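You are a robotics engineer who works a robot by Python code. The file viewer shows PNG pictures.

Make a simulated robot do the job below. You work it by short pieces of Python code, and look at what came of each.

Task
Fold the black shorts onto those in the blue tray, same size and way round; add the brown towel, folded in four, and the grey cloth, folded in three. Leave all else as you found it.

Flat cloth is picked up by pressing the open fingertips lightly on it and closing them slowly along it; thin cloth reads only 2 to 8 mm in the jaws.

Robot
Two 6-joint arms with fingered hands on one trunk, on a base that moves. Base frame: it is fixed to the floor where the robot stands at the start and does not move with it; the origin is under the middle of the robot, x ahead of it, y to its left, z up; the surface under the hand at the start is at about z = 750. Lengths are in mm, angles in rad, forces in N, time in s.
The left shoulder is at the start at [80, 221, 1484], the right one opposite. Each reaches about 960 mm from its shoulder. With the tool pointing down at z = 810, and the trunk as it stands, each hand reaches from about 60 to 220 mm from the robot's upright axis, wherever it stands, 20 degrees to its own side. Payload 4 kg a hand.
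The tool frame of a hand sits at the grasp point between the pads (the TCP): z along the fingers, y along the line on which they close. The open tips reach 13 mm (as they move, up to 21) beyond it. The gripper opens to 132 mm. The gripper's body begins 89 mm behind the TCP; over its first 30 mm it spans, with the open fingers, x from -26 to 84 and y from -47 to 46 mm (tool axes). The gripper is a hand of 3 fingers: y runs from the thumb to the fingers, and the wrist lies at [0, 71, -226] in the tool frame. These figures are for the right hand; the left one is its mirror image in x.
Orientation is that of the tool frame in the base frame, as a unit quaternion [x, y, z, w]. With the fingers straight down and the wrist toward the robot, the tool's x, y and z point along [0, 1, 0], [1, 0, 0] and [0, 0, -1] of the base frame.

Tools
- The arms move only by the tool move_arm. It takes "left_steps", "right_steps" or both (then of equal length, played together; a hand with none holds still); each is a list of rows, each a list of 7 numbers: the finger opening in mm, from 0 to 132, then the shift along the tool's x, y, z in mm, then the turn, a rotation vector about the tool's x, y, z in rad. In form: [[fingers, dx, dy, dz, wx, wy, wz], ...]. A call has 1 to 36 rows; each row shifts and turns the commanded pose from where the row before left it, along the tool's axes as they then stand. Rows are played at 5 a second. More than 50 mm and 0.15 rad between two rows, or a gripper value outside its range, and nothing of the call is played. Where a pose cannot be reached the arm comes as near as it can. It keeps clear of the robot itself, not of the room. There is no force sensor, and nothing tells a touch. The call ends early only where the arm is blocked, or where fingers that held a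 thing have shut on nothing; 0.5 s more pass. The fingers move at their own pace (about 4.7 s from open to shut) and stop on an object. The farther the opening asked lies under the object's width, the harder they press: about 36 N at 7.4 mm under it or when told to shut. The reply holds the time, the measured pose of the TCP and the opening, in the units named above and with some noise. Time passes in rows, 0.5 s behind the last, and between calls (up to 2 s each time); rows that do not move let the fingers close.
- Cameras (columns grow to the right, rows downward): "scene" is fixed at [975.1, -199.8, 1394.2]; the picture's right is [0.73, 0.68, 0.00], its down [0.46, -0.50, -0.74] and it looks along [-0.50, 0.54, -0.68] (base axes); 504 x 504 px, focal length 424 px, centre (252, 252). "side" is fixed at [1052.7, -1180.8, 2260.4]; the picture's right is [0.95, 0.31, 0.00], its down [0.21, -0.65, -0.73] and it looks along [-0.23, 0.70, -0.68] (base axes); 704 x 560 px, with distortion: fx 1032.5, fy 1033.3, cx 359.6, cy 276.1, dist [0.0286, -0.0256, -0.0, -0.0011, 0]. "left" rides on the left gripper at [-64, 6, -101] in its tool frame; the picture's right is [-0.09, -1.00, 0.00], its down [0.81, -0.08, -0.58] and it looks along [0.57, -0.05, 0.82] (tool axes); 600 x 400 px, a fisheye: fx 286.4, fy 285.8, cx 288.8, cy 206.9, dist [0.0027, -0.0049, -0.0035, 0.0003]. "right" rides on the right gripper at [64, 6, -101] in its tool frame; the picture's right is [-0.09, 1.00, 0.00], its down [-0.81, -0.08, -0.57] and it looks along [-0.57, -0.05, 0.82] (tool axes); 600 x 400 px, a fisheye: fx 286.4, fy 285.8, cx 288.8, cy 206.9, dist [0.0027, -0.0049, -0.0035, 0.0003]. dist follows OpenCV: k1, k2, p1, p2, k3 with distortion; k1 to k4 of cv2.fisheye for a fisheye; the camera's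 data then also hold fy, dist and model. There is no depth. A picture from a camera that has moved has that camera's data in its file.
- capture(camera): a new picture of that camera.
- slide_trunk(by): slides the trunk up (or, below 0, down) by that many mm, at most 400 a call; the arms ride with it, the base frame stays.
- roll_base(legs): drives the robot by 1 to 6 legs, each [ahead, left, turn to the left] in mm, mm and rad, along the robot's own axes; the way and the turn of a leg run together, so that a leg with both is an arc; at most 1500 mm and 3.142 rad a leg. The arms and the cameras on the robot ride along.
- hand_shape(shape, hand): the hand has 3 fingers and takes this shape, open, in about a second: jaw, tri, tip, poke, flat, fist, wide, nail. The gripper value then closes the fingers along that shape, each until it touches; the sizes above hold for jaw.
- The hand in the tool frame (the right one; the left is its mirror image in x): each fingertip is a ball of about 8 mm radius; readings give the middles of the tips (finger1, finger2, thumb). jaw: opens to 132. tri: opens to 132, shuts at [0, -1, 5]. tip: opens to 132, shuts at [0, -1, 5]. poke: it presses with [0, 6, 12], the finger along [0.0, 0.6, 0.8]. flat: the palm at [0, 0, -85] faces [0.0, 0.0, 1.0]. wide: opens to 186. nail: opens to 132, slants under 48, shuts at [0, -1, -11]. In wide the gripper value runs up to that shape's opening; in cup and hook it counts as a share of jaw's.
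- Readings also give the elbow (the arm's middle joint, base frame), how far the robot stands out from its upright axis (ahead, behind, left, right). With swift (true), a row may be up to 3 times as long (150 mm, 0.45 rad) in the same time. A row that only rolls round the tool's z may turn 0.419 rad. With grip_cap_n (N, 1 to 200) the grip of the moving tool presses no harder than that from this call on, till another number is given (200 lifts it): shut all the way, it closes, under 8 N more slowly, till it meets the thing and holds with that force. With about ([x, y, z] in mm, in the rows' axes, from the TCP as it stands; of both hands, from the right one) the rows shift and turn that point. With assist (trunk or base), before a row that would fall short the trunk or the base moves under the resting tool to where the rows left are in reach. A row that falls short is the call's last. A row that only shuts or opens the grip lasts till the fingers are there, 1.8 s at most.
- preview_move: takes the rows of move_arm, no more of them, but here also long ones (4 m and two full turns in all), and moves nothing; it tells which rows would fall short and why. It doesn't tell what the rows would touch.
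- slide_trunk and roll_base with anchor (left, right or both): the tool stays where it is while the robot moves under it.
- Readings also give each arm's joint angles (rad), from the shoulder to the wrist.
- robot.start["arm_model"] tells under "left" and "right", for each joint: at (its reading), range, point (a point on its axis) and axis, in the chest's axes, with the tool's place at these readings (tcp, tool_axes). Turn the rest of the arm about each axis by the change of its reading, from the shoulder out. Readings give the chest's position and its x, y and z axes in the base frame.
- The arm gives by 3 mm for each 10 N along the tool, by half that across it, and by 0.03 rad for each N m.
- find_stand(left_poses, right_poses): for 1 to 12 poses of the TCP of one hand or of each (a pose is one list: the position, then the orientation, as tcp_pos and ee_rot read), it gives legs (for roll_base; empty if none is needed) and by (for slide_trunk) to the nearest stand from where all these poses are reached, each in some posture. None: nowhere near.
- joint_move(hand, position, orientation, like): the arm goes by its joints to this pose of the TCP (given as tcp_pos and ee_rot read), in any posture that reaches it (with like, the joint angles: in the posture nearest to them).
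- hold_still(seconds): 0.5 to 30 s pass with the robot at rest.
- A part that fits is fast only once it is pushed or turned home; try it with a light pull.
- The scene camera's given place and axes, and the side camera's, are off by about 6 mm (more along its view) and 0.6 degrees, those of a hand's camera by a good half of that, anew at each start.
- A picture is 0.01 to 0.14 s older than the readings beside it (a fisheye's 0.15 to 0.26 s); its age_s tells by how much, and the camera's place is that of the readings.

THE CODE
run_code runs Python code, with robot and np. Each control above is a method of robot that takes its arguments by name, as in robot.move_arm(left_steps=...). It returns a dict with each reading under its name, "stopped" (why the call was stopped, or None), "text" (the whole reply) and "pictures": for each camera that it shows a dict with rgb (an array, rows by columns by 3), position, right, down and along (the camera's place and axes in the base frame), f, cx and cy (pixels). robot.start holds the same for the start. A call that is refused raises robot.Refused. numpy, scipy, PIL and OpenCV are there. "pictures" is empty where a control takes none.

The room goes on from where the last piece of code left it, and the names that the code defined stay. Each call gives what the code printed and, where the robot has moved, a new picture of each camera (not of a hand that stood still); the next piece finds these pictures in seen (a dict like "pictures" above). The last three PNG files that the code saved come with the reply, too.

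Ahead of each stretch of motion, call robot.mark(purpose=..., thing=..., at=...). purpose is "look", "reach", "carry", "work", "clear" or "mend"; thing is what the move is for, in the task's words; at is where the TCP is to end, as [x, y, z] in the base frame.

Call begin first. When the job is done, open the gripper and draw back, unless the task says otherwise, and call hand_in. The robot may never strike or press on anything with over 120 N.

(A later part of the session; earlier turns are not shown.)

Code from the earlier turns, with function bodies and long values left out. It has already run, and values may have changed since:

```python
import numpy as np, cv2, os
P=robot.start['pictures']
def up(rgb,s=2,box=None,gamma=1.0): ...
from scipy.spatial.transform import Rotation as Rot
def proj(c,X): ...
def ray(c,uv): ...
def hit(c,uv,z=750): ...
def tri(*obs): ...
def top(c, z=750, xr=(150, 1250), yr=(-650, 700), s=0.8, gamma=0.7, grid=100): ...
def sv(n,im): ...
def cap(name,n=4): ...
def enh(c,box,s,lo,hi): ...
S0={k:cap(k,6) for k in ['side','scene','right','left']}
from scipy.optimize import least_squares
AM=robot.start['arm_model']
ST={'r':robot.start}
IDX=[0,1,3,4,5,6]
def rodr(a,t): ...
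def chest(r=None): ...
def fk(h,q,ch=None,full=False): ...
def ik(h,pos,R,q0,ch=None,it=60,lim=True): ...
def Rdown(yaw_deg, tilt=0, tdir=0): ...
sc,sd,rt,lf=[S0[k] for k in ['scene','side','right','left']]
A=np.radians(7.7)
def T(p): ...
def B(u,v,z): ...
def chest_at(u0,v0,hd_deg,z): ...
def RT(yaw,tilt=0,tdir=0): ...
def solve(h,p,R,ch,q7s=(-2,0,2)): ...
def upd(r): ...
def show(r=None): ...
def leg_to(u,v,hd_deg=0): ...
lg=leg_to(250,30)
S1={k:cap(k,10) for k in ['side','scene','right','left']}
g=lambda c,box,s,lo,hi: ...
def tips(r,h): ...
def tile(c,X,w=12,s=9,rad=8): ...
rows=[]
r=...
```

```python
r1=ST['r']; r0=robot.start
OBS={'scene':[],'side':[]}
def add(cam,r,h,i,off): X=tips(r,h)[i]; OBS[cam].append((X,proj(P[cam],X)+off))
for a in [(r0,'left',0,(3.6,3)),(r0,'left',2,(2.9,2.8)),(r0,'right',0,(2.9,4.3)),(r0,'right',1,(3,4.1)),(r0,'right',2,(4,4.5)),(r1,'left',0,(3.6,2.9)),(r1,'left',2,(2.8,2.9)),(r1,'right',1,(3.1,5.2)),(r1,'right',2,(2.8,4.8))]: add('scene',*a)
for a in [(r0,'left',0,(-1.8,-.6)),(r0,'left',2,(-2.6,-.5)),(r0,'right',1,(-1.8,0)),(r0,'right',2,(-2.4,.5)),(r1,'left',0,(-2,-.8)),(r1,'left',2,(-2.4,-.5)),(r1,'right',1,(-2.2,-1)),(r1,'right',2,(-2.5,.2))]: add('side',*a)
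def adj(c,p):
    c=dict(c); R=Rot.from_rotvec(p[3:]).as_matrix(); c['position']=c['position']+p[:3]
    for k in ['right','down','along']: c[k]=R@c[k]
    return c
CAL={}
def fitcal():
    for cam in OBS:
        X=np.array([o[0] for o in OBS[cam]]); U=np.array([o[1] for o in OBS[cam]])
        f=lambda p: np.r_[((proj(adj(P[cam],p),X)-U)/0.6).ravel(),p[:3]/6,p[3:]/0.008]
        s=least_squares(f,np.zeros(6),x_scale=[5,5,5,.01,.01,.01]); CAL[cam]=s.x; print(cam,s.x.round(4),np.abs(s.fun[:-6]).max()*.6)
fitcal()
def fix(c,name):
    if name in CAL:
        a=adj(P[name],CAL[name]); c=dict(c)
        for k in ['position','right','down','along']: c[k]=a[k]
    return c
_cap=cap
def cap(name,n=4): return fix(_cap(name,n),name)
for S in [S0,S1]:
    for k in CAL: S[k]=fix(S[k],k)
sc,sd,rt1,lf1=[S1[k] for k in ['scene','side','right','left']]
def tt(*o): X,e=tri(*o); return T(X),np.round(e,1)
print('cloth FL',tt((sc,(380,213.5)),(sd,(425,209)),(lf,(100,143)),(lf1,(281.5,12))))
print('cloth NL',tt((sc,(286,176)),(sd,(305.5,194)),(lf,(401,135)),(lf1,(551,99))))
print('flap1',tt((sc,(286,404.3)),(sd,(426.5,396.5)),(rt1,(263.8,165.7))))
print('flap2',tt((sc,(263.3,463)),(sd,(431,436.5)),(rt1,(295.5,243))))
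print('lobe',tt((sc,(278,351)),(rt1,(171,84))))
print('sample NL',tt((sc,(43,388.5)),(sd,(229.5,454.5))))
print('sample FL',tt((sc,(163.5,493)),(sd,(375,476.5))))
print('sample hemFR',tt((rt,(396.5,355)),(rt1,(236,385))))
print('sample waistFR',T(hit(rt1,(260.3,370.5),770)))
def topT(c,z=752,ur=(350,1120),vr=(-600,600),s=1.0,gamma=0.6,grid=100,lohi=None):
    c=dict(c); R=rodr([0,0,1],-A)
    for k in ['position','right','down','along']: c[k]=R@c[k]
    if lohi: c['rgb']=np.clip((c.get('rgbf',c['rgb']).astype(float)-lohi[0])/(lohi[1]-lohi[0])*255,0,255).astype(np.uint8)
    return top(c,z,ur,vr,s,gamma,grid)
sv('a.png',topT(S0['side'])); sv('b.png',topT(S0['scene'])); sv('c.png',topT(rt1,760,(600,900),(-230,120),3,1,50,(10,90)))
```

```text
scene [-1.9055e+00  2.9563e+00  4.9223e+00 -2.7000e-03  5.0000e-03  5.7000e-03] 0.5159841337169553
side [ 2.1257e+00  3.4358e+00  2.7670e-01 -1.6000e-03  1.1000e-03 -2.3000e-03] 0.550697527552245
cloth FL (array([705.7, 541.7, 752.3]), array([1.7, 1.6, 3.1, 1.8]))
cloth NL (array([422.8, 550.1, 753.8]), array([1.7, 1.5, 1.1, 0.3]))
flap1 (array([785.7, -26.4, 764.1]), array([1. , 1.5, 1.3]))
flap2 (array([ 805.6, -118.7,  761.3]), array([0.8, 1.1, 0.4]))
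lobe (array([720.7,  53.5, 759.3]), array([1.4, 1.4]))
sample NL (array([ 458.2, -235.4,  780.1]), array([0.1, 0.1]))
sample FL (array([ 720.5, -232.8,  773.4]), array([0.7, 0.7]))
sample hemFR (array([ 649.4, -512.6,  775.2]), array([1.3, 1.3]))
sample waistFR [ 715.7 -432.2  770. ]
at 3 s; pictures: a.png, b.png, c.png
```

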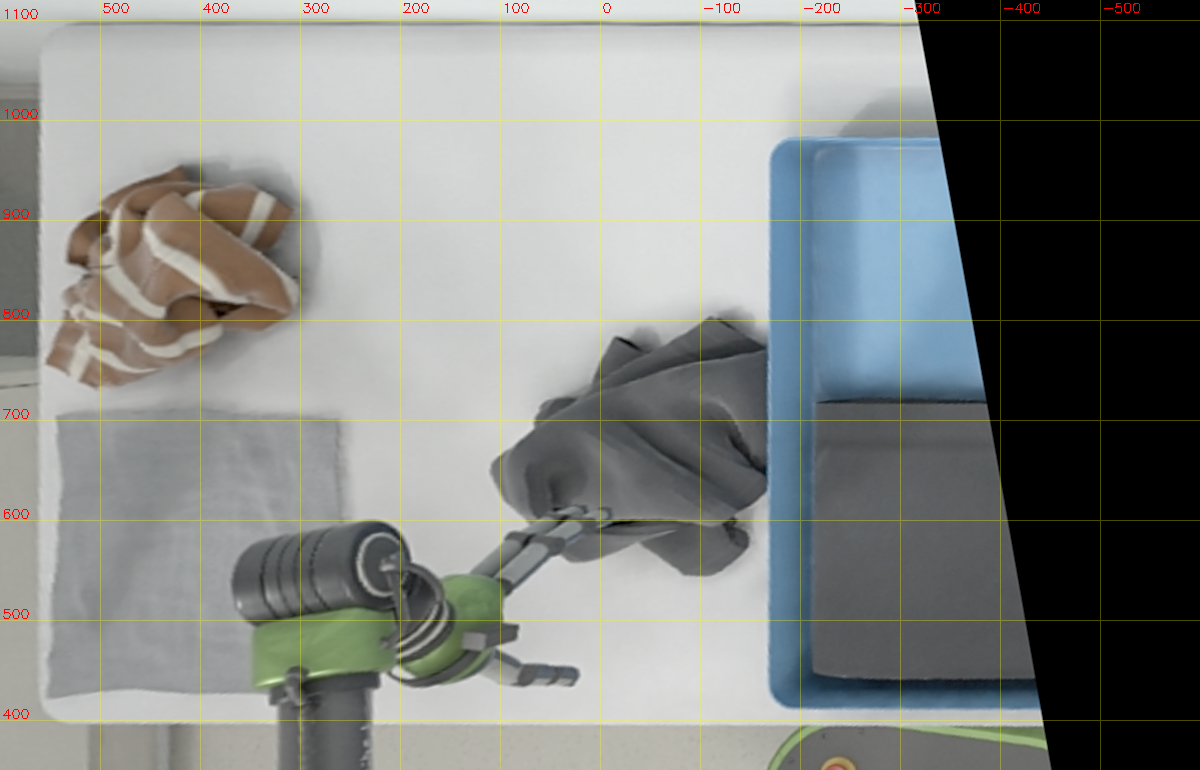

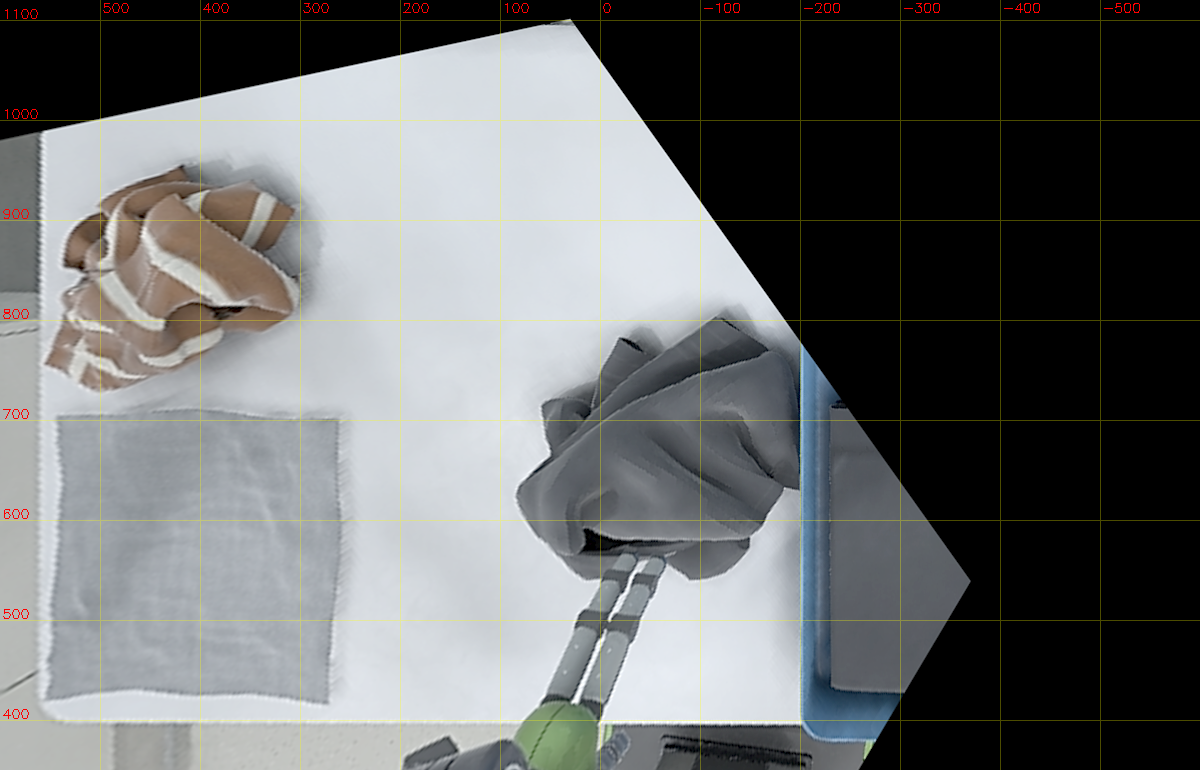

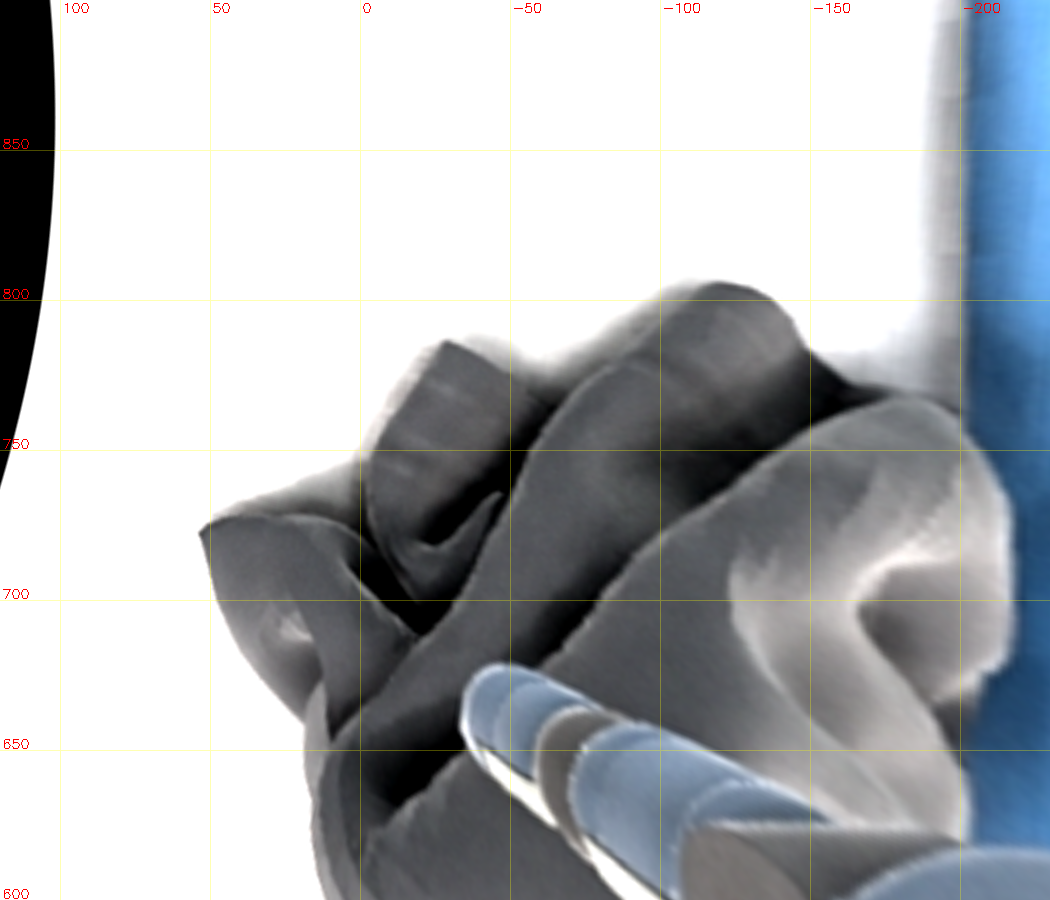

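```python
from scipy.interpolate import PchipInterpolator
from scipy.spatial.transform import Slerp
GRIP={'left':132,'right':132}
def pose(h,r=None):
    r=r or ST['r']; return np.array(r[h+'_tcp_pos'],float),Rot.from_quat(r[h+'_ee_rot']).as_matrix()
def W(u,v,z,yaw=None,tilt=0,tdir=0,g=None,R=None):
    return (B(u,v,z), R if R is not None else (None if yaw is None else RT(yaw,tilt,tdir)), g)
def plan(left=None,right=None,v=42,w=0.13,ease=1.5,start=None,maxl=49.5,maxr=0.149):
    H={h:x for h,x in [('left',left),('right',right)] if x}
    n=len(next(iter(H.values()))); vs=np.broadcast_to(v,(n,)); D={}
    dur=np.zeros(n)
    for h,ws in H.items():
        p,R=(start or {}).get(h) or pose(h); ps=[p];Rs=[R];gs=[GRIP[h]]
        for (a,b,gg) in ws:
            ps.append(ps[-1] if a is None else a); Rs.append(Rs[-1] if b is None else b); gs.append(gs[-1] if gg is None else gg)
        D[h]=(np.array(ps),Rot.from_matrix(np.array(Rs)),np.array(gs,float))
        for i in range(n):
            dur[i]=max(dur[i],np.linalg.norm(ps[i+1]-ps[i])/vs[i],Rot.from_matrix(Rs[i].T@Rs[i+1]).magnitude()/w,0.3)
    s=np.r_[0,np.cumsum(dur)]; N=int(np.ceil(s[-1]+ease))
    while True:
        t=(np.arange(N)+.5); sp=np.minimum(1,np.minimum(t,N-t)/max(ease,1e-6)); ss=np.r_[0,np.cumsum(sp)]; ss=np.clip(ss/ss[-1]*s[-1],0,s[-1])
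        out={};ok=True
        for h,(ps,Rs,gs) in D.items():
            Pp=PchipInterpolator(s,ps)(ss) if n>1 else np.array([np.interp(ss,s,ps[:,k]) for k in range(3)]).T
            Rr=Slerp(s,Rs)(ss).as_matrix()
            G=gs[np.clip(np.searchsorted(s,ss[1:]-1e-9),1,n)]
            rows=[[float(G[i]),*(Rr[i].T@(Pp[i+1]-Pp[i])).tolist(),*Rot.from_matrix(Rr[i].T@Rr[i+1]).as_rotvec().tolist()] for i in range(N)]
            a=np.array(rows)
            if np.linalg.norm(a[:,1:4],axis=1).max()>maxl or np.linalg.norm(a[:,4:],axis=1).max()>maxr: ok=False
            out[h]=dict(rows=rows,P=Pp,R=Rr)
        if ok: return out
        N+=1
def segd(a,b,c,d):
    t=np.linspace(0,1,8)[:,None]; X=a+(b-a)*t; Y=c+(d-c)*t
    return np.linalg.norm(X[:,None]-Y[None],axis=2).min()
def caps(h,q,ch):
    p,R,pts,axs=fk(h,q,ch,True); sx=1 if h=='right' else -1
    return [(pts[1],pts[2],70),(pts[2],pts[4],62),(pts[4],pts[5],55),(pts[5],p-R[:,2]*115,45),(p-R[:,2]*115,p,28),(p+R@[sx*66,6,-105],p+R@[sx*30,6,-115],22)]
def clear(ql,qr,ch):
    return min(segd(a,b,c,d)-r1-r2 for a,b,r1 in caps('left',ql,ch) for c,d,r2 in caps('right',qr,ch))
def check(pl,ch=None,q0=None,verbose=True):
    ch=ch or chest(); Q={}
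    N=len(next(iter(pl.values()))['P'])
    for h in ['left','right']:
        q=np.array((q0 or {}).get(h,ST['r'][h+'_joint angles']),float); qs=[];em=0;bad=[]
        for i in range(N):
            if h in pl:
                q,e,er=ik(h,pl[h]['P'][i],pl[h]['R'][i],q,ch)
                if e>3 or er>.02: bad.append((i,round(e),round(er,2)))
            qs.append(q)
        Q[h]=np.array(qs)
        if h in pl and verbose: print(h,'rows',N-1,'bad',bad[:6],'\n   qmin',Q[h].min(0)[IDX].round(2),'qmax',Q[h].max(0)[IDX].round(2),'maxstep',np.abs(np.diff(Q[h],axis=0)).max().round(2),'elbow z',round(min(fk(h,q,ch,True)[2][2][2] for q in qs)))
    cl=[clear(Q['left'][i],Q['right'][i],ch) for i in range(N)]
    if verbose: print('arm-arm clearance',round(min(cl)),'at',int(np.argmin(cl)))
    return {h:Q[h][-1] for h in Q}
def prev(pl):
    r=robot.preview_move(**{h+'_steps':pl[h]['rows'][:36] for h in pl}); print(r['text'][:700])
def run(pl,**kw):
    N=len(next(iter(pl.values()))['rows']); k=int(np.ceil(N/36)); m=int(np.ceil(N/k))
    for i in range(0,N,m):
        r=upd(robot.move_arm(**{h+'_steps':pl[h]['rows'][i:i+m] for h in pl},**kw))
        for h in pl: GRIP[h]=pl[h]['rows'][min(N,i+m)-1][0]
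        if r['stopped']: print('STOPPED',r['text'][:500]); break
    show()
    for h in pl:
        p,R=pose(h); print('  err',h,T(p-pl[h]['P'][-1]),round(Rot.from_matrix(R.T@pl[h]['R'][-1]).magnitude(),3),'tips',r[h+'_fingertips'])
    return r
def endof(pl): return {h:(pl[h]['P'][-1],pl[h]['R'][-1]) for h in pl}
pl=plan(left=[W(690,420,950,35,g=32),W(766,-21,1000,60)],right=[W(800,-110,950,-45,g=50),W(800,-260,1040,-135)])
q=check(pl); prev(pl)
cp,cR=chest(); ch2=(cp+[0,0,-160],cR)
st={h:(p+[0,0,-160],R) for h,(p,R) in endof(pl).items()}
p2=plan(left=[W(766,-21,770,60),W(790,110,800,70),W(790,110,800,70)],right=[W(800,-260,880,-135),W(800,-260,880,-135),W(787,-108,770,-135)],start=st); check(p2,ch2,q)
```

```text
left rows 20 bad [(2, 30, np.float64(0.13)), (3, 61, np.float64(0.26)), (4, 92, np.float64(0.39)), (5, 120, np.float64(0.51)), (6, 140, np.float64(0.59)), (7, 148, np.float64(0.63))] 
   qmin [-0.42  0.17  0.82 -0.47 -2.01 -0.76] qmax [ 0.71  0.59  1.82  0.77 -1.88  1.71] maxstep 0.24 elbow z 1120
right rows 20 bad [(1, 5, np.float64(0.02)), (2, 21, np.float64(0.09)), (3, 31, np.float64(0.14)), (4, 37, np.float64(0.16)), (5, 39, np.float64(0.17)), (6, 38, np.float64(0.17))] 
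   qmin [-0.36  0.23  0.66  0.25 -2.01  0.39] qmax [ 0.27  0.68  1.87  0.76 -1.68  2.28] maxstep 0.17 elbow z 1127
arm-arm clearance 152 at 20
left hand would fall short: row 2, 3, 4, 5, 6, 7, 8, 9, 10, 11, 12, 13, 14, 15, 16, 17, 18, 19, 20 (row 2: joint 5 at its end (1 is at the shoulder); short by 33.0 mm and 0.087 rad; no clear posture reaches the last pose from here; it does with the base -71.0 mm ahead and 71.0 to the left; with assist the robot looks for a place from which the rows are in reach)
right hand would fall short: row 1, 2, 3, 4, 5, 6, 7 (row 1: joint 5 at its end (1 is at the shoulder); short by 8.0 mm and 0.035 rad; another posture of the arm reaches the last pose; with assist the robot looks for a place from which the rows are in reach)
left fingertips at the last pose, as now bent (base frame): [[799.0, 144.0, 
left rows 14 bad [] 
   qmin [-0.42  0.3   1.34  0.71 -1.89  1.58] qmax [-0.15  0.39  1.52  0.74 -1.74  1.71] maxstep 0.1 elbow z 977
right rows 14 bad [] 
   qmin [-0.09  0.08  1.73  0.45 -1.68  2.28] qmax [ 0.27  0.23  1.87  0.6  -1.27  2.42] maxstep 0.11 elbow z 953
arm-arm clearance 130 at 14
at 3 s; pictures: scene, side
```

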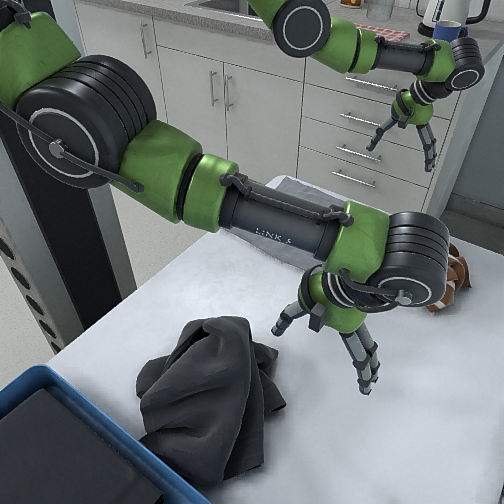

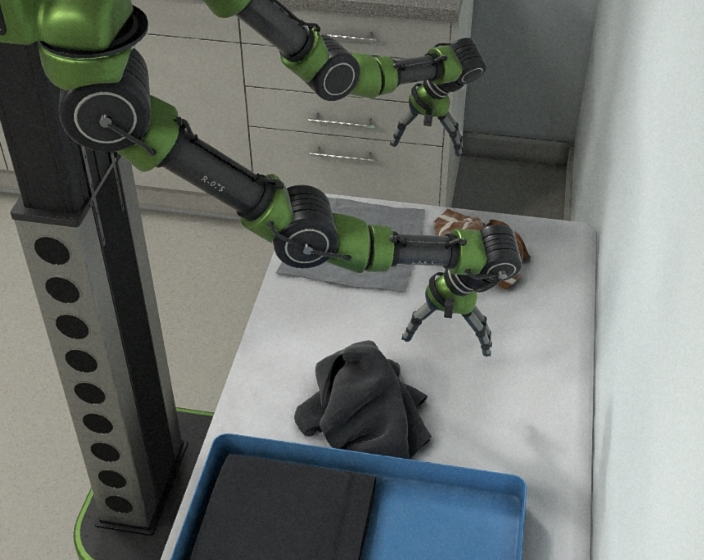

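```python
pl=plan(left=[W(740,400,940,30,28,0,g=32),W(775,-15,1000,60,10,-20)],right=[W(830,-100,930,-40,18,10,g=50),W(810,-250,1040,-135)])
q=check(pl); prev(pl)
```

```text
left rows 21 bad [(2, 18, np.float64(0.08)), (3, 35, np.float64(0.15)), (4, 45, np.float64(0.19)), (5, 46, np.float64(0.19)), (6, 37, np.float64(0.16)), (7, 25, np.float64(0.1))] 
   qmin [-0.4   0.05  0.82 -0.47 -2.01 -0.76] qmax [ 0.71  0.59  1.87  0.7  -1.79  1.6 ] maxstep 0.22 elbow z 1112
right rows 21 bad [(2, 9, np.float64(0.04)), (3, 9, np.float64(0.04)), (4, 6, np.float64(0.02))] 
   qmin [-0.36  0.23  0.66  0.25 -2.01  0.39] qmax [ 0.24  0.68  1.84  0.69 -1.66  2.3 ] maxstep 0.19 elbow z 1128
arm-arm clearance 151 at 21
left hand would fall short: row 2, 3, 4, 5, 6, 7, 8, 9, 10, 11, 12, 13, 14, 15, 16, 17, 18, 19, 20, 21 (row 2: joint 5 at its end (1 is at the shoulder); short by 32.0 mm and 0.087 rad; no clear posture reaches the last pose from here; it does with the base 0.0 mm ahead and -100.0 to the left; with assist the robot looks for a place from which the rows are in reach)
right hand would fall short: row 1, 2, 3, 4 (row 1: joint 5 at its end (1 is at the shoulder); short by 6.0 mm and 0.017 rad; another posture of the arm reaches the last pose; with assist the robot looks for a place from which the rows are in reach)
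left fingertips at the last pose, as now bent (base frame): [[807.0, 151.0, 1001.
at 3 s; pictures: scene, side
```

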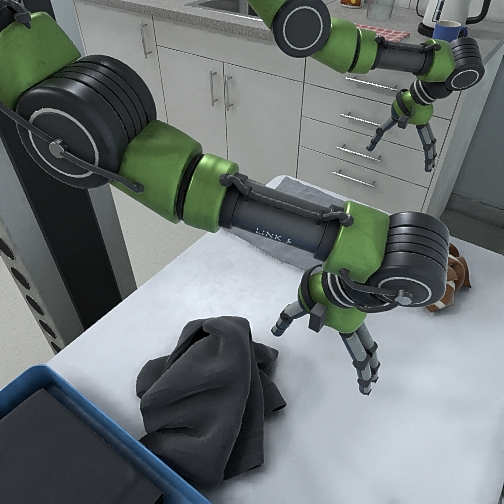

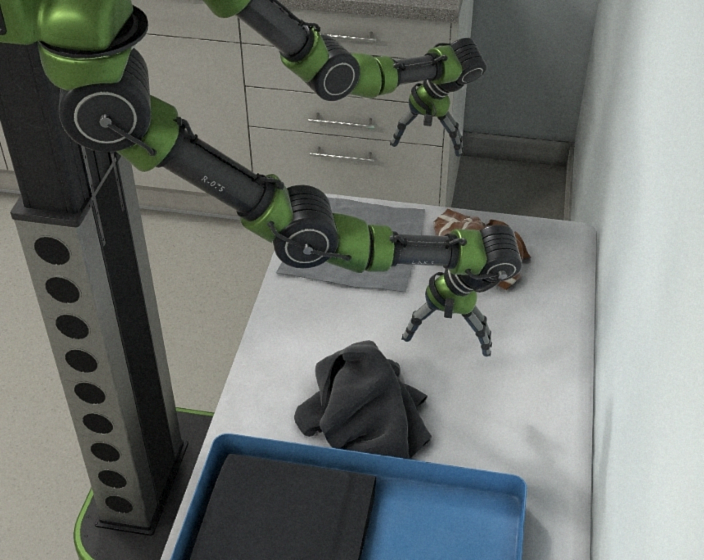

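```python
def jway(h,w,k=6,q0=None,ch=None,seed=None,start=None):
    """waypoints along a joint-space line to pose w"""
    ch=ch or chest(); q0=np.array(ST['r'][h+'_joint angles'] if q0 is None else q0,float)
    p,R,gg=w; best=None; rg=np.array(AM[h]['range'])
    seeds=[q0]+[np.array([0,.5,0,1.3,0,-1.4,a]) for a in (-2.3,-1.2,0,1.2,2.3)] if seed is None else [np.array(seed,float)]
    for s0 in seeds:
        q,e,er=ik(h,p,R,s0,ch,it=120)
        if e<1 and er<.01 and (best is None or np.abs(q-q0).sum()<np.abs(best-q0).sum()): best=q
    assert best is not None,'no ik'
    ps,Rs=start or pose(h); pf,Rf=fk(h,q0,ch); dp=ps-pf; dr=Rot.from_matrix(Rs@Rf.T).as_rotvec()
    ws=[]
    for t in np.arange(1,k+1)/k:
        a,b=fk(h,q0+(best-q0)*t,ch); ws.append((a+dp*(1-t),Rot.from_rotvec(dr*(1-t)).as_matrix()@b,gg))
    return ws
wl=jway('left',W(775,-15,1000,60,10,-20,g=32)); wr=jway('right',W(810,-250,1040,-135,g=50))
print([T(w[0]).round().tolist() for w in wl]); print([T(w[0]).round().tolist() for w in wr])
pl=plan(left=wl,right=wr); q=check(pl); prev(pl)
```

```text
[[795.0, 553.0, 886.0], [866.0, 459.0, 905.0], [902.0, 347.0, 927.0], [900.0, 224.0, 949.0], [857.0, 99.0, 972.0], [775.0, -15.0, 1000.0]]
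[[850.0, -41.0, 893.0], [869.0, -100.0, 916.0], [870.0, -154.0, 942.0], [856.0, -198.0, 971.0], [835.0, -230.0, 1003.0], [810.0, -250.0, 1040.0]]
left rows 21 bad [] 
   qmin [-0.4   0.3   0.82 -0.47 -1.94 -0.76] qmax [ 0.71  0.59  1.63  0.7  -1.79  1.6 ] maxstep 0.13 elbow z 1138
right rows 21 bad [] 
   qmin [-0.36  0.25  0.66  0.25 -2.    0.39] qmax [ 0.24  0.68  1.84  0.59 -1.66  2.3 ] maxstep 0.1 elbow z 1130
arm-arm clearance 151 at 21
every row is in reach
left fingertips at the last pose, as now bent (base frame): [[807.0, 151.0, 1001.0], [785.0, 160.0, 997.0], [740.0, 17.0, 995.0]]
right fingertips at the last pose, as now bent (base frame): [[799.0, -208.0, 1036.0], [780.0, -193.0, 1036.0], [880.0, -82.0, 1037.0]]
at 3 s; pictures: scene, side
```

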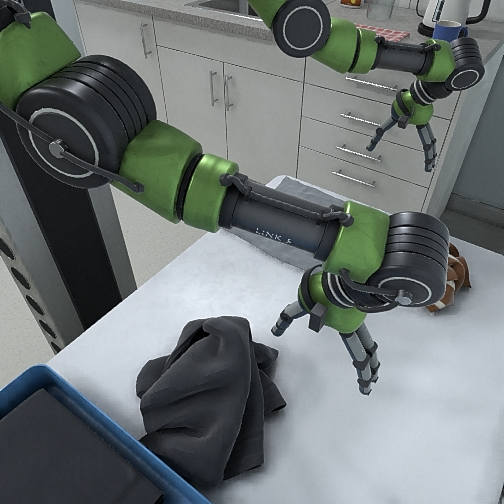

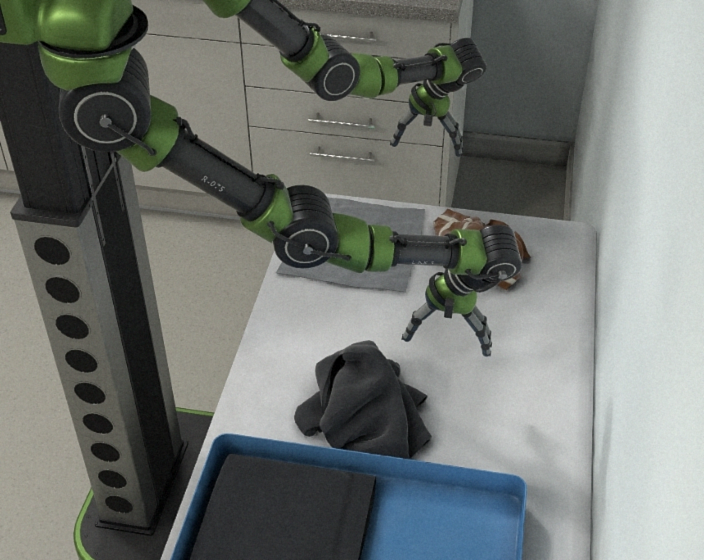

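```python
robot.mark(purpose='reach',thing='black shorts (waistband)',at=B(775,-15,845).tolist())
run(pl)
r=upd(robot.slide_trunk(by=-155)); show()
```

```text
t 8.1 stopped None base [242.0, 61.0, 0.128] chest z 1484.2
  left uvz [ 772.7  -16.6 1002. ] grip 30.4 y [0.5  0.87 0.04] z [ 0.16 -0.05 -0.98] q [-0.41  0.3   0.    1.66  0.7  -1.8   1.62]
  right uvz [ 807.9 -252.3 1041. ] grip 49.8 y [-0.7  -0.71 -0.  ] z [ 0.  0. -1.] q [ 0.25  0.24  0.    1.86  0.59 -1.67  2.29]
  err left [-2.3 -1.6  2. ] 0.006 tips [[-11.5, 24.1, 5.9], [12.4, 24.0, 5.8], [-0.4, -25.0, 3.7]]
  err right [-2.1 -2.3  1. ] 0.004 tips [[12.5, 33.9, 5.3], [-11.8, 32.8, 5.0], [-1.1, -33.9, 4.5]]
t 10.4 stopped None base [242.0, 61.0, 0.128] chest z 1328.9
  left uvz [772.5 -16.3 847.9] grip 30.4 y [0.5  0.87 0.04] z [ 0.16 -0.05 -0.98] q [-0.41  0.3   0.    1.66  0.7  -1.8   1.62]
  right uvz [ 807.8 -251.9  887.5] grip 49.8 y [-0.7  -0.71 -0.  ] z [ 0.  0. -1.] q [ 0.25  0.24  0.    1.86  0.59 -1.68  2.3 ]
at 10 s; pictures: scene, right, left, side
```

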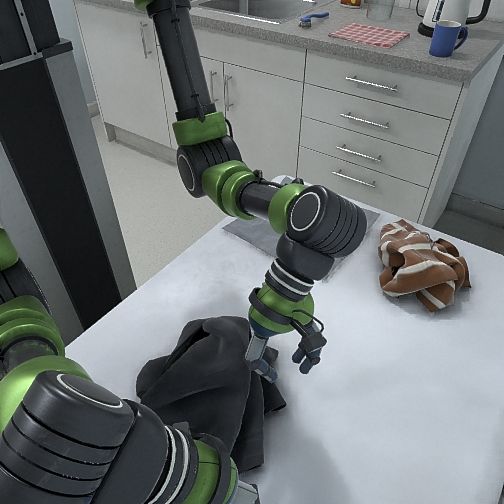

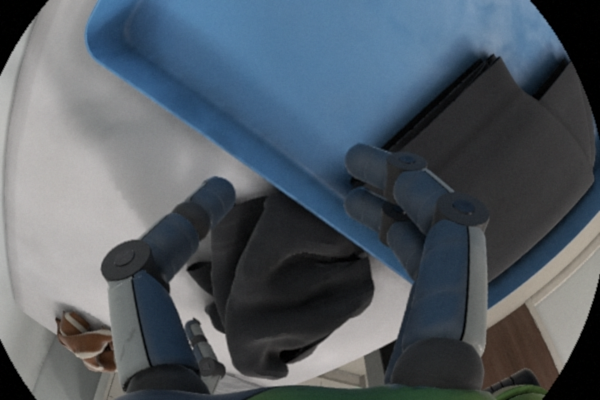

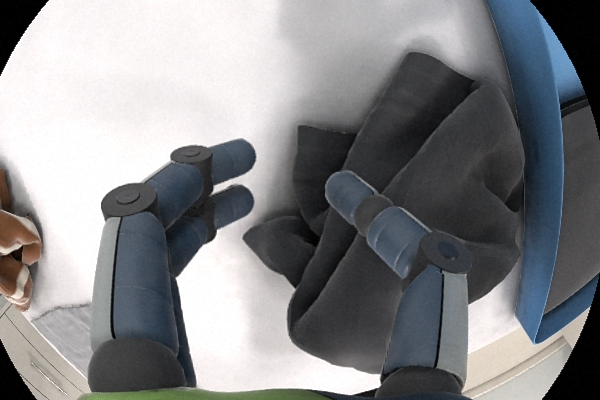

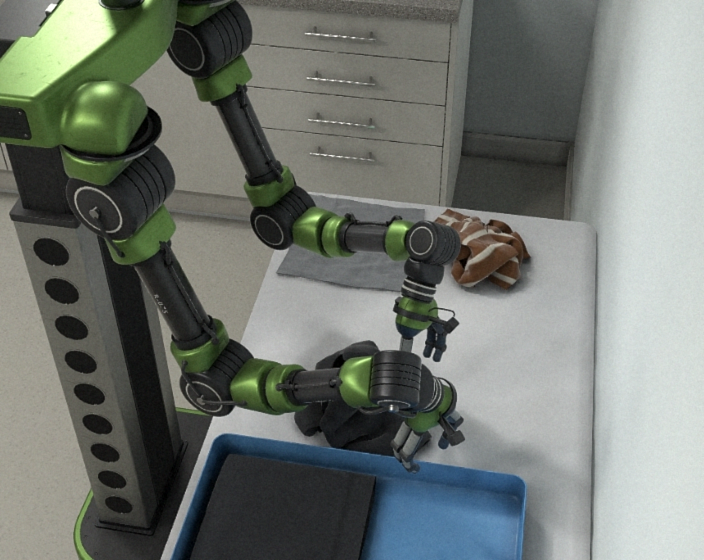

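```python
S2={k:cap(k,6) for k in ['right','left']}
sv('a.png',enh(S2['left'],(230,30,540,340),3.6,20,110))
sv('b.png',topT(S2['right'],776,(400,800),(-600,-180),2.5,1,50,(10,90)))
sv('c.png',enh(S2['right'],(330,30,600,260),4.5,10,80))
print(tt((S2['left'],(298,125.5)),(rt1,(263.8,165.7)),(sc,(286,404.3))))
```

```text
(array([786.3, -26.4, 765.5]), array([0.8, 0.9, 0.4]))
at 10 s; pictures: a.png, b.png, c.png
```

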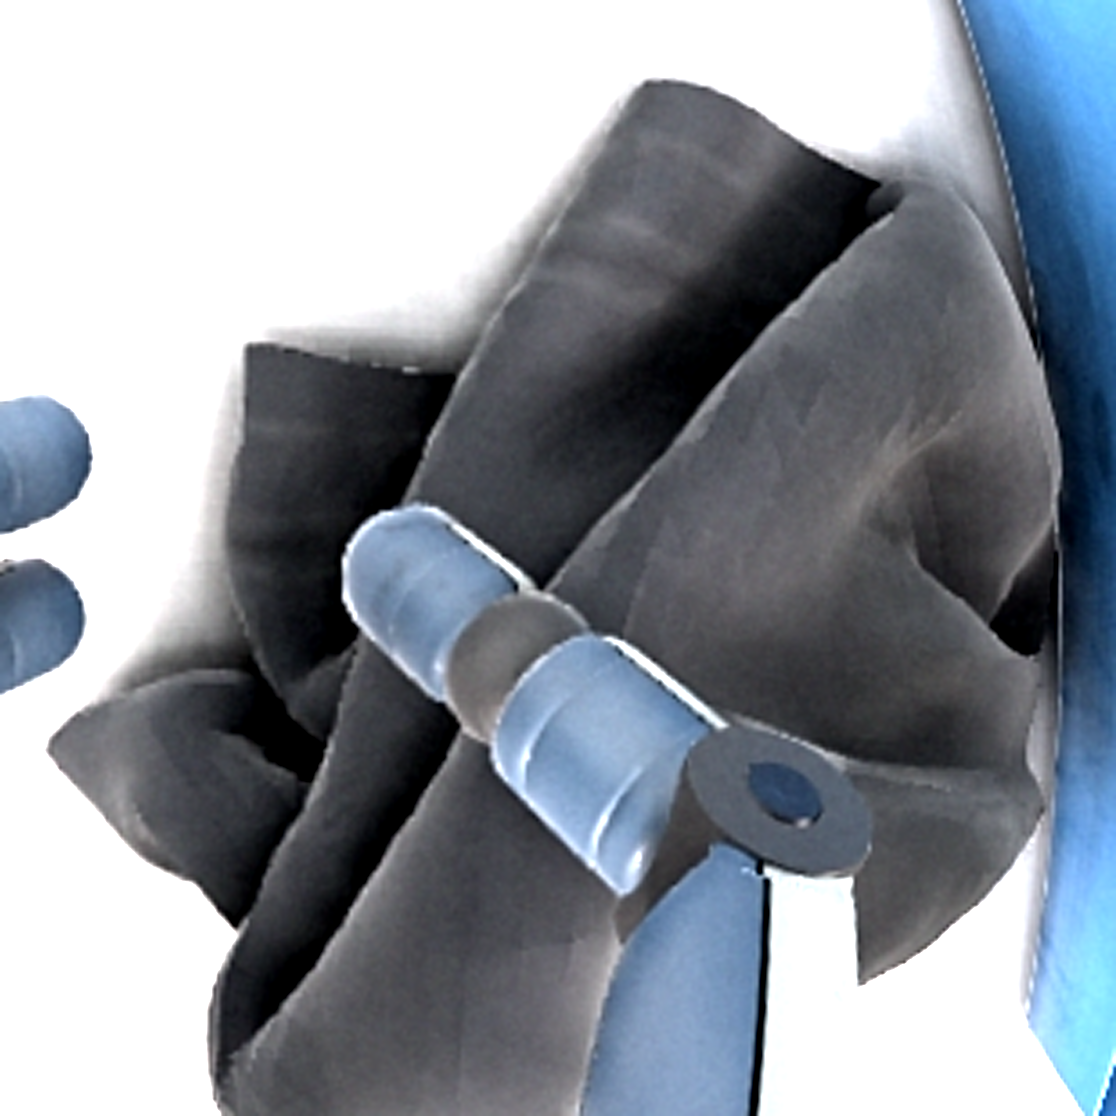

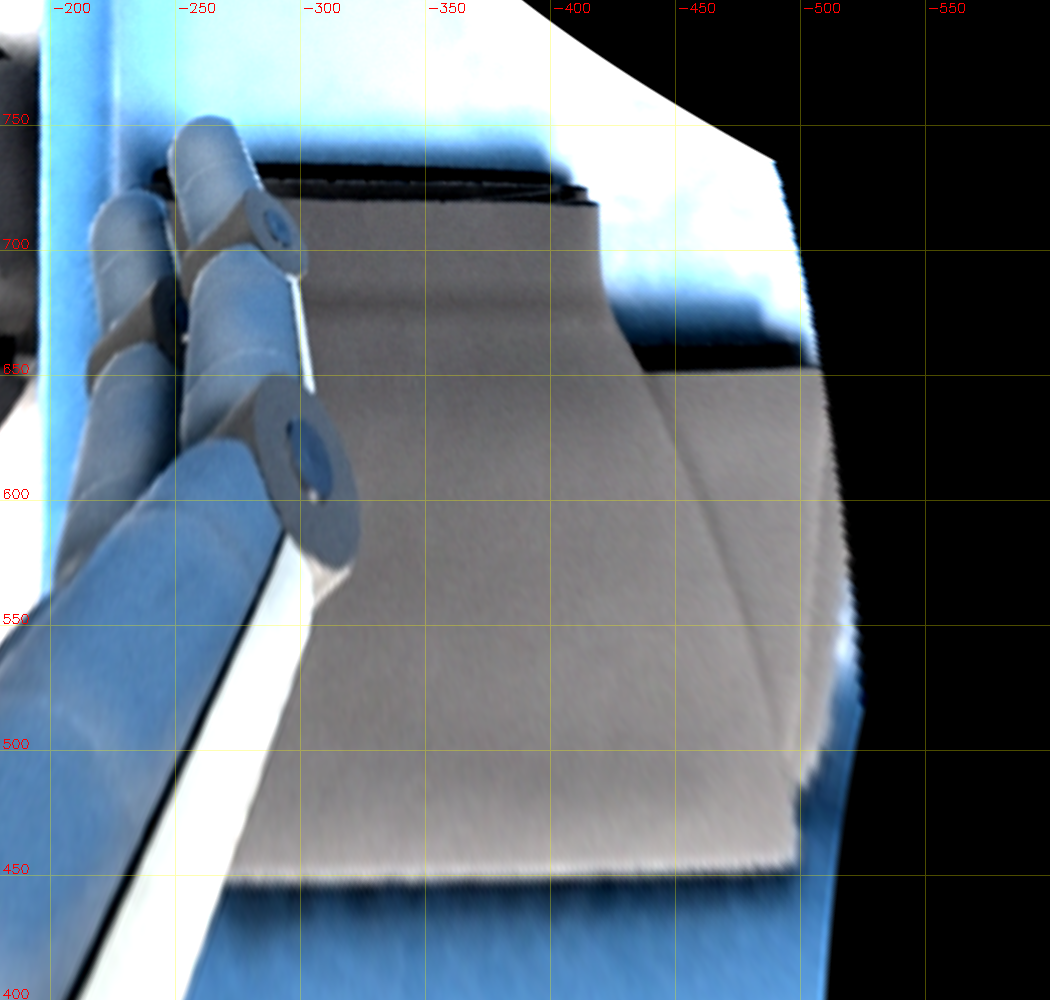

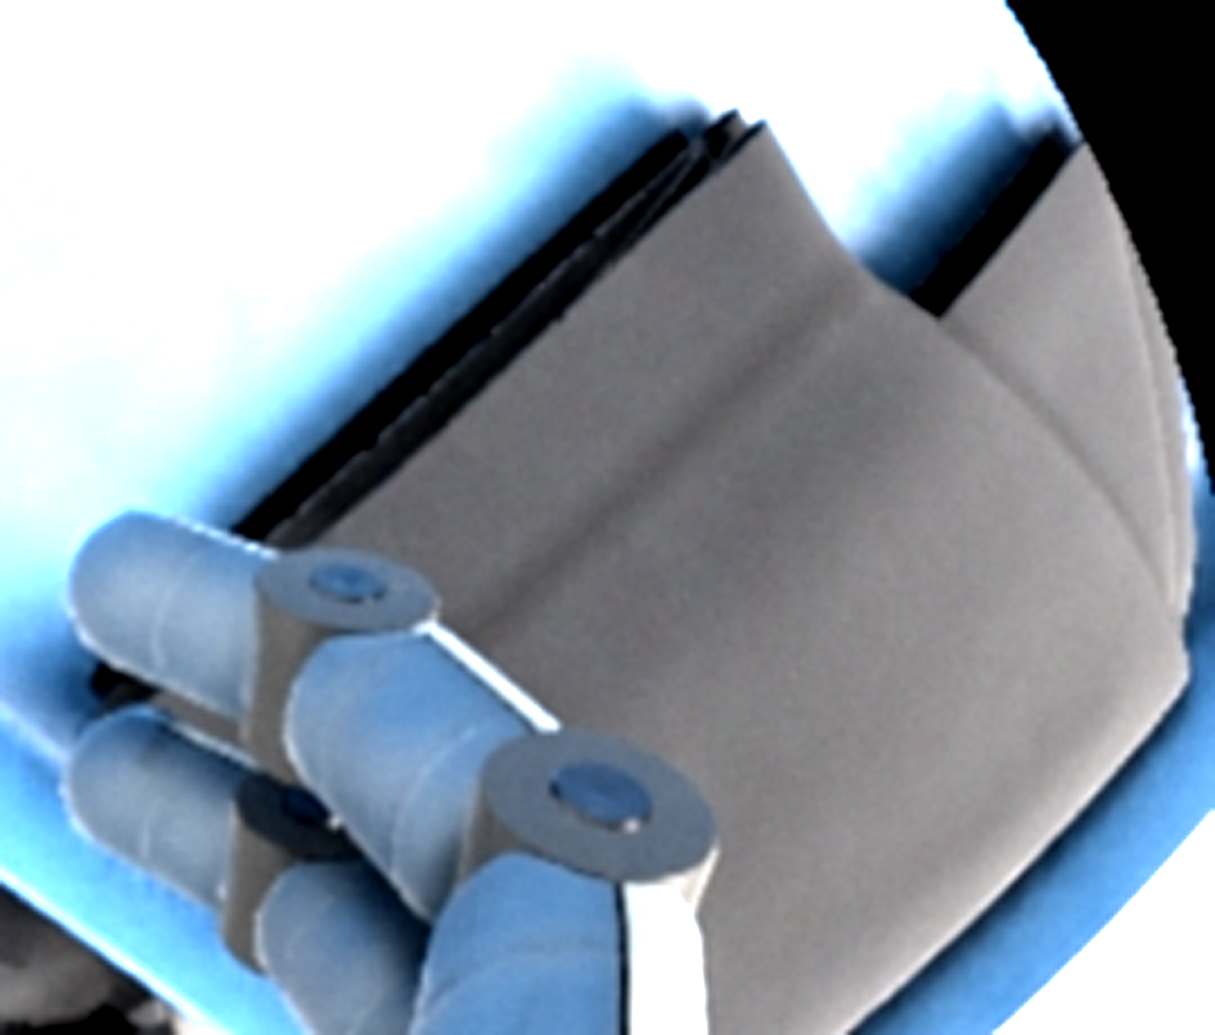

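```python
def tipsat(w,h,op):
    p,R,_=w; y=op/2+8.5; return np.array([p+R@[12,y,5.5],p+R@[-12,y,5.5],p+R@[0,-y,4]])
def overlay(c,pts,box,s,lo,hi,rad=8):
    im=enh(c,box,s,lo,hi).copy()
    for i,X in enumerate(pts):
        uv=(proj(c,X)-box[:2]+.5)*s-.5; rr=rad*c['f']/np.linalg.norm(X-c['position'])*s
        cv2.circle(im,(int(uv[0]),int(uv[1])),int(rr),(255,0,0) if i%3<2 else (0,255,0),1)
    return im
w=W(769,-23,764,62)
sv('a.png',np.hstack([overlay(S2['left'],tipsat(w,'left',31),(230,70,400,260),4,20,110),overlay(rt1,tipsat(w,'left',31),(150,90,310,280),4,10,80)]))
```

```text
at 10 s; pictures: a.png
```

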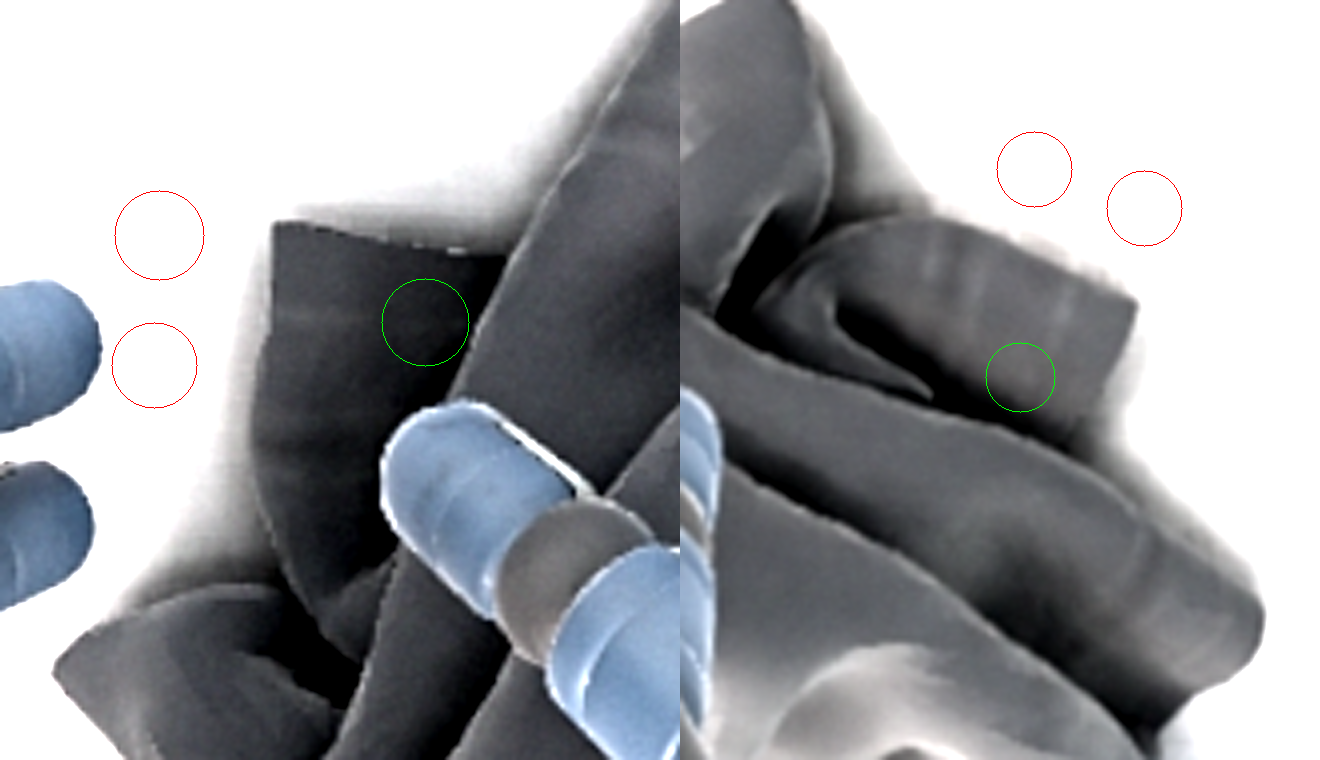

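```python
def grip(left=None,right=None,n=1,**kw):
    a={}
    if left is not None: a['left_steps']=[[left,0,0,0,0,0,0]]*n; GRIP['left']=left
    if right is not None: a['right_steps']=[[right,0,0,0,0,0,0]]*n; GRIP['right']=right
    r=upd(robot.move_arm(**a,**kw)); show(); print('  tips',[r[h+'_fingertips'] for h in ['left','right'] if h+'_steps' in a]); return r
robot.mark(purpose='reach',thing='black shorts (waistband corner)',at=B(765,-21,764).tolist())
pl=plan(left=[W(769,-16,795,62),W(765,-21,764,62)],v=[30,12]); check(pl); run(pl)
Lc=cap('left',2)
grip(left=0)
sv('a.png',enh(Lc,(150,60,450,320),3,10,140))
```

```text
left rows 6 bad [] 
   qmin [-0.41  0.3   1.31  0.7  -1.8   1.58] qmax [-0.4   0.37  1.64  0.71 -1.7   1.62] maxstep 0.14 elbow z 983
arm-arm clearance 154 at 0
t 12.2 stopped None base [242.0, 61.0, 0.128] chest z 1329.1
  left uvz [765.  -21.1 765. ] grip 31.6 y [ 0.48  0.88 -0.01] z [ 0.   -0.01 -1.  ] q [-0.41  0.35  0.    1.33  0.71 -1.7   1.58]
  right uvz [ 807.6 -251.4  886.3] grip 49.8 y [-0.7  -0.71 -0.  ] z [ 0.  0. -1.] q [ 0.25  0.24  0.    1.86  0.59 -1.67  2.29]
  err left [-0.  -0.1  1. ] 0.012 tips [[-11.5, 24.1, 5.9], [12.4, 24.0, 5.8], [0.2, -23.3, 3.5]]
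t 14.8 stopped None base [242.0, 61.0, 0.128] chest z 1329.0
  left uvz [764.7 -22.2 764.3] grip 2.5 y [ 0.48  0.88 -0.  ] z [ 0.   -0.01 -1.  ] q [-0.41  0.35  0.    1.33  0.71 -1.7   1.58]
  right uvz [ 807.6 -251.6  886.2] grip 49.8 y [-0.7  -0.71 -0.  ] z [ 0.  0. -1.] q [ 0.25  0.24  0.    1.86  0.59 -1.67  2.29]
  tips [[[-12.1, 0.9, 4.8], [12.1, 1.2, 3.4], [-0.1, -13.3, 1.8]]]
at 15 s; pictures: scene, left, side, a.png
```

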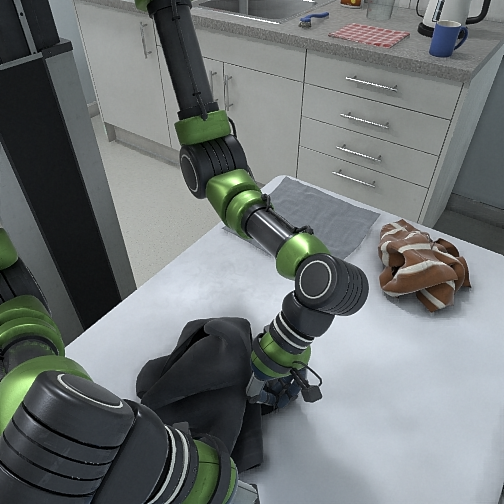

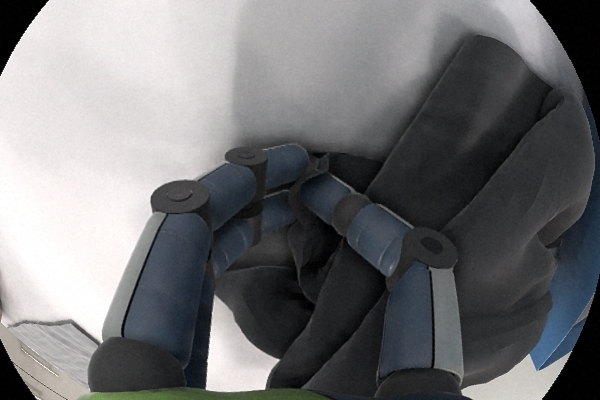

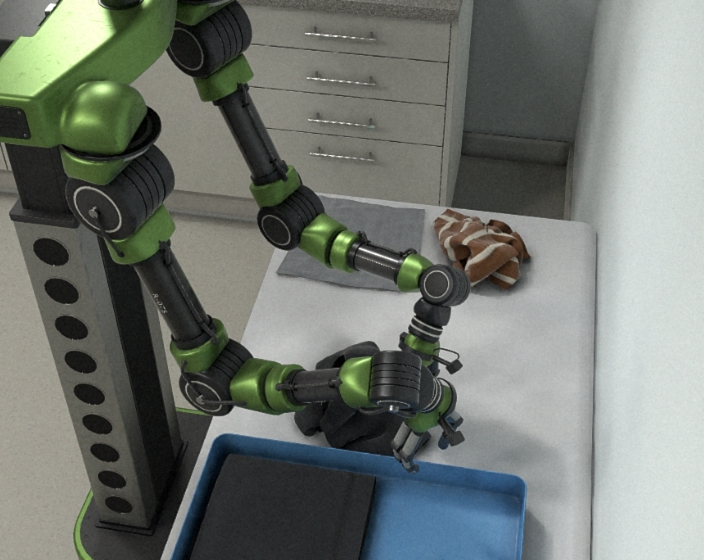

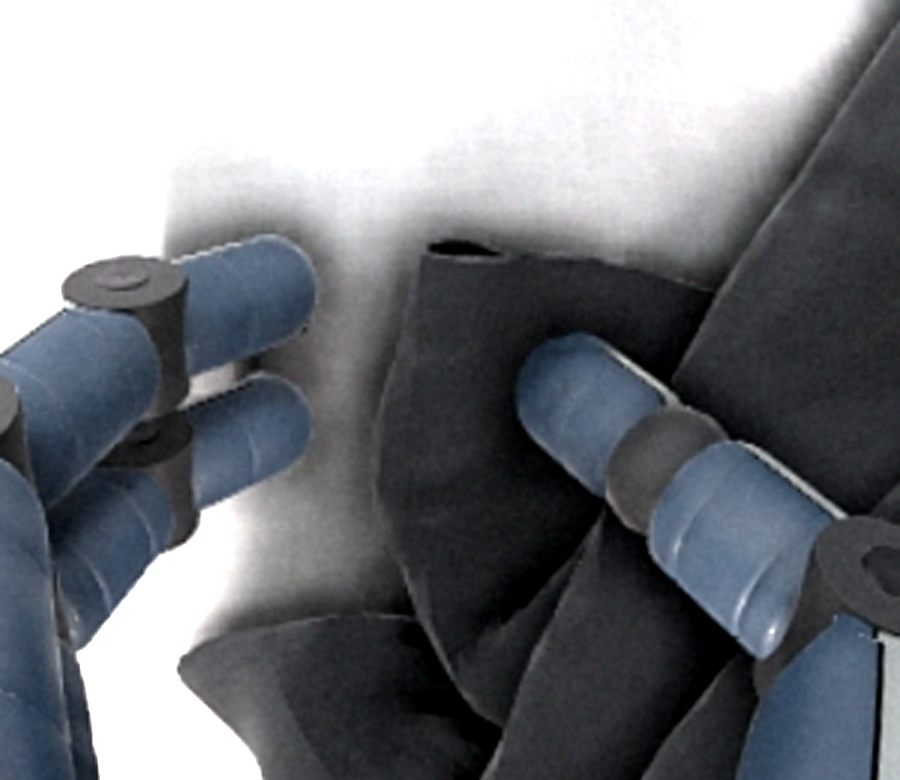

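```python
robot.mark(purpose='work',thing='black shorts (draw the waistband out)',at=B(810,120,830).tolist())
pl=plan(left=[W(780,10,790,66),W(810,120,830,75)],v=25); check(pl); run(pl)
```

```text
left rows 9 bad [] 
   qmin [-0.41  0.35  1.31  0.71 -1.89  1.57] qmax [-0.11  0.36  1.52  0.74 -1.7   1.66] maxstep 0.04 elbow z 991
arm-arm clearance 157 at 0
t 17.0 stopped None base [242.0, 61.0, 0.128] chest z 1329.0
  left uvz [808.9 121.2 828.4] grip 2.4 y [0.25 0.97 0.  ] z [-0.01  0.   -1.  ] q [-0.12  0.34  0.    1.54  0.73 -1.89  1.67]
  right uvz [ 807.7 -251.3  886.2] grip 49.8 y [-0.7  -0.71 -0.  ] z [ 0.  0. -1.] q [ 0.25  0.24  0.    1.86  0.59 -1.67  2.29]
  err left [-1.1  1.2 -1.6] 0.01 tips [[-12.1, 0.9, 4.8], [12.1, 1.2, 3.4], [-0.1, -13.3, 1.8]]
at 17 s; pictures: scene, left, side
```

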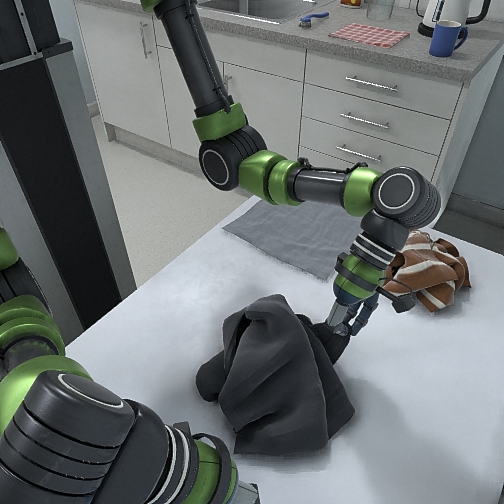

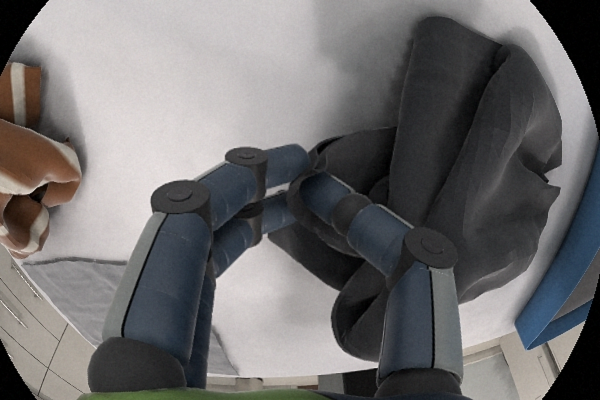

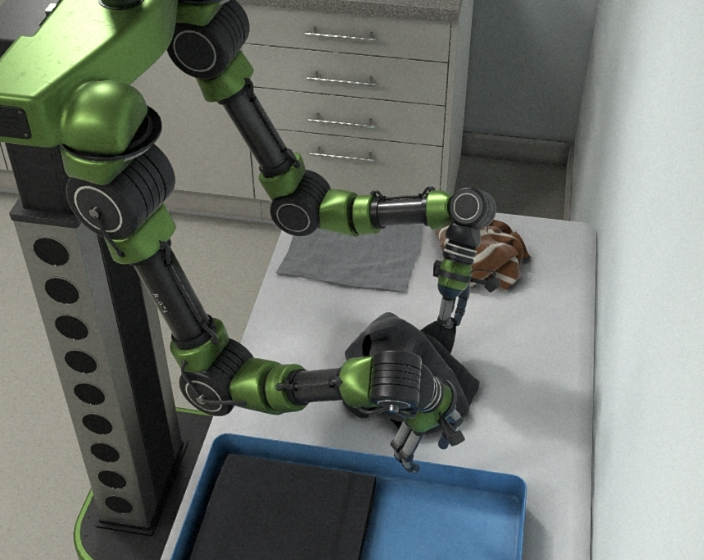

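```python
def allcap(n=4): return {k:cap(k,n) for k in ['side','scene','right','left']}
S3=allcap()
sv('a.png',enh(S3['left'],(250,0,580,370),3.2,15,100))
sv('b.png',enh(S3['scene'],(180,270,390,470),5.5,20,130))
sv('c.png',enh(S3['right'],(80,180,400,400),4,10,100))
```

```text
at 17 s; pictures: a.png, b.png, c.png
```

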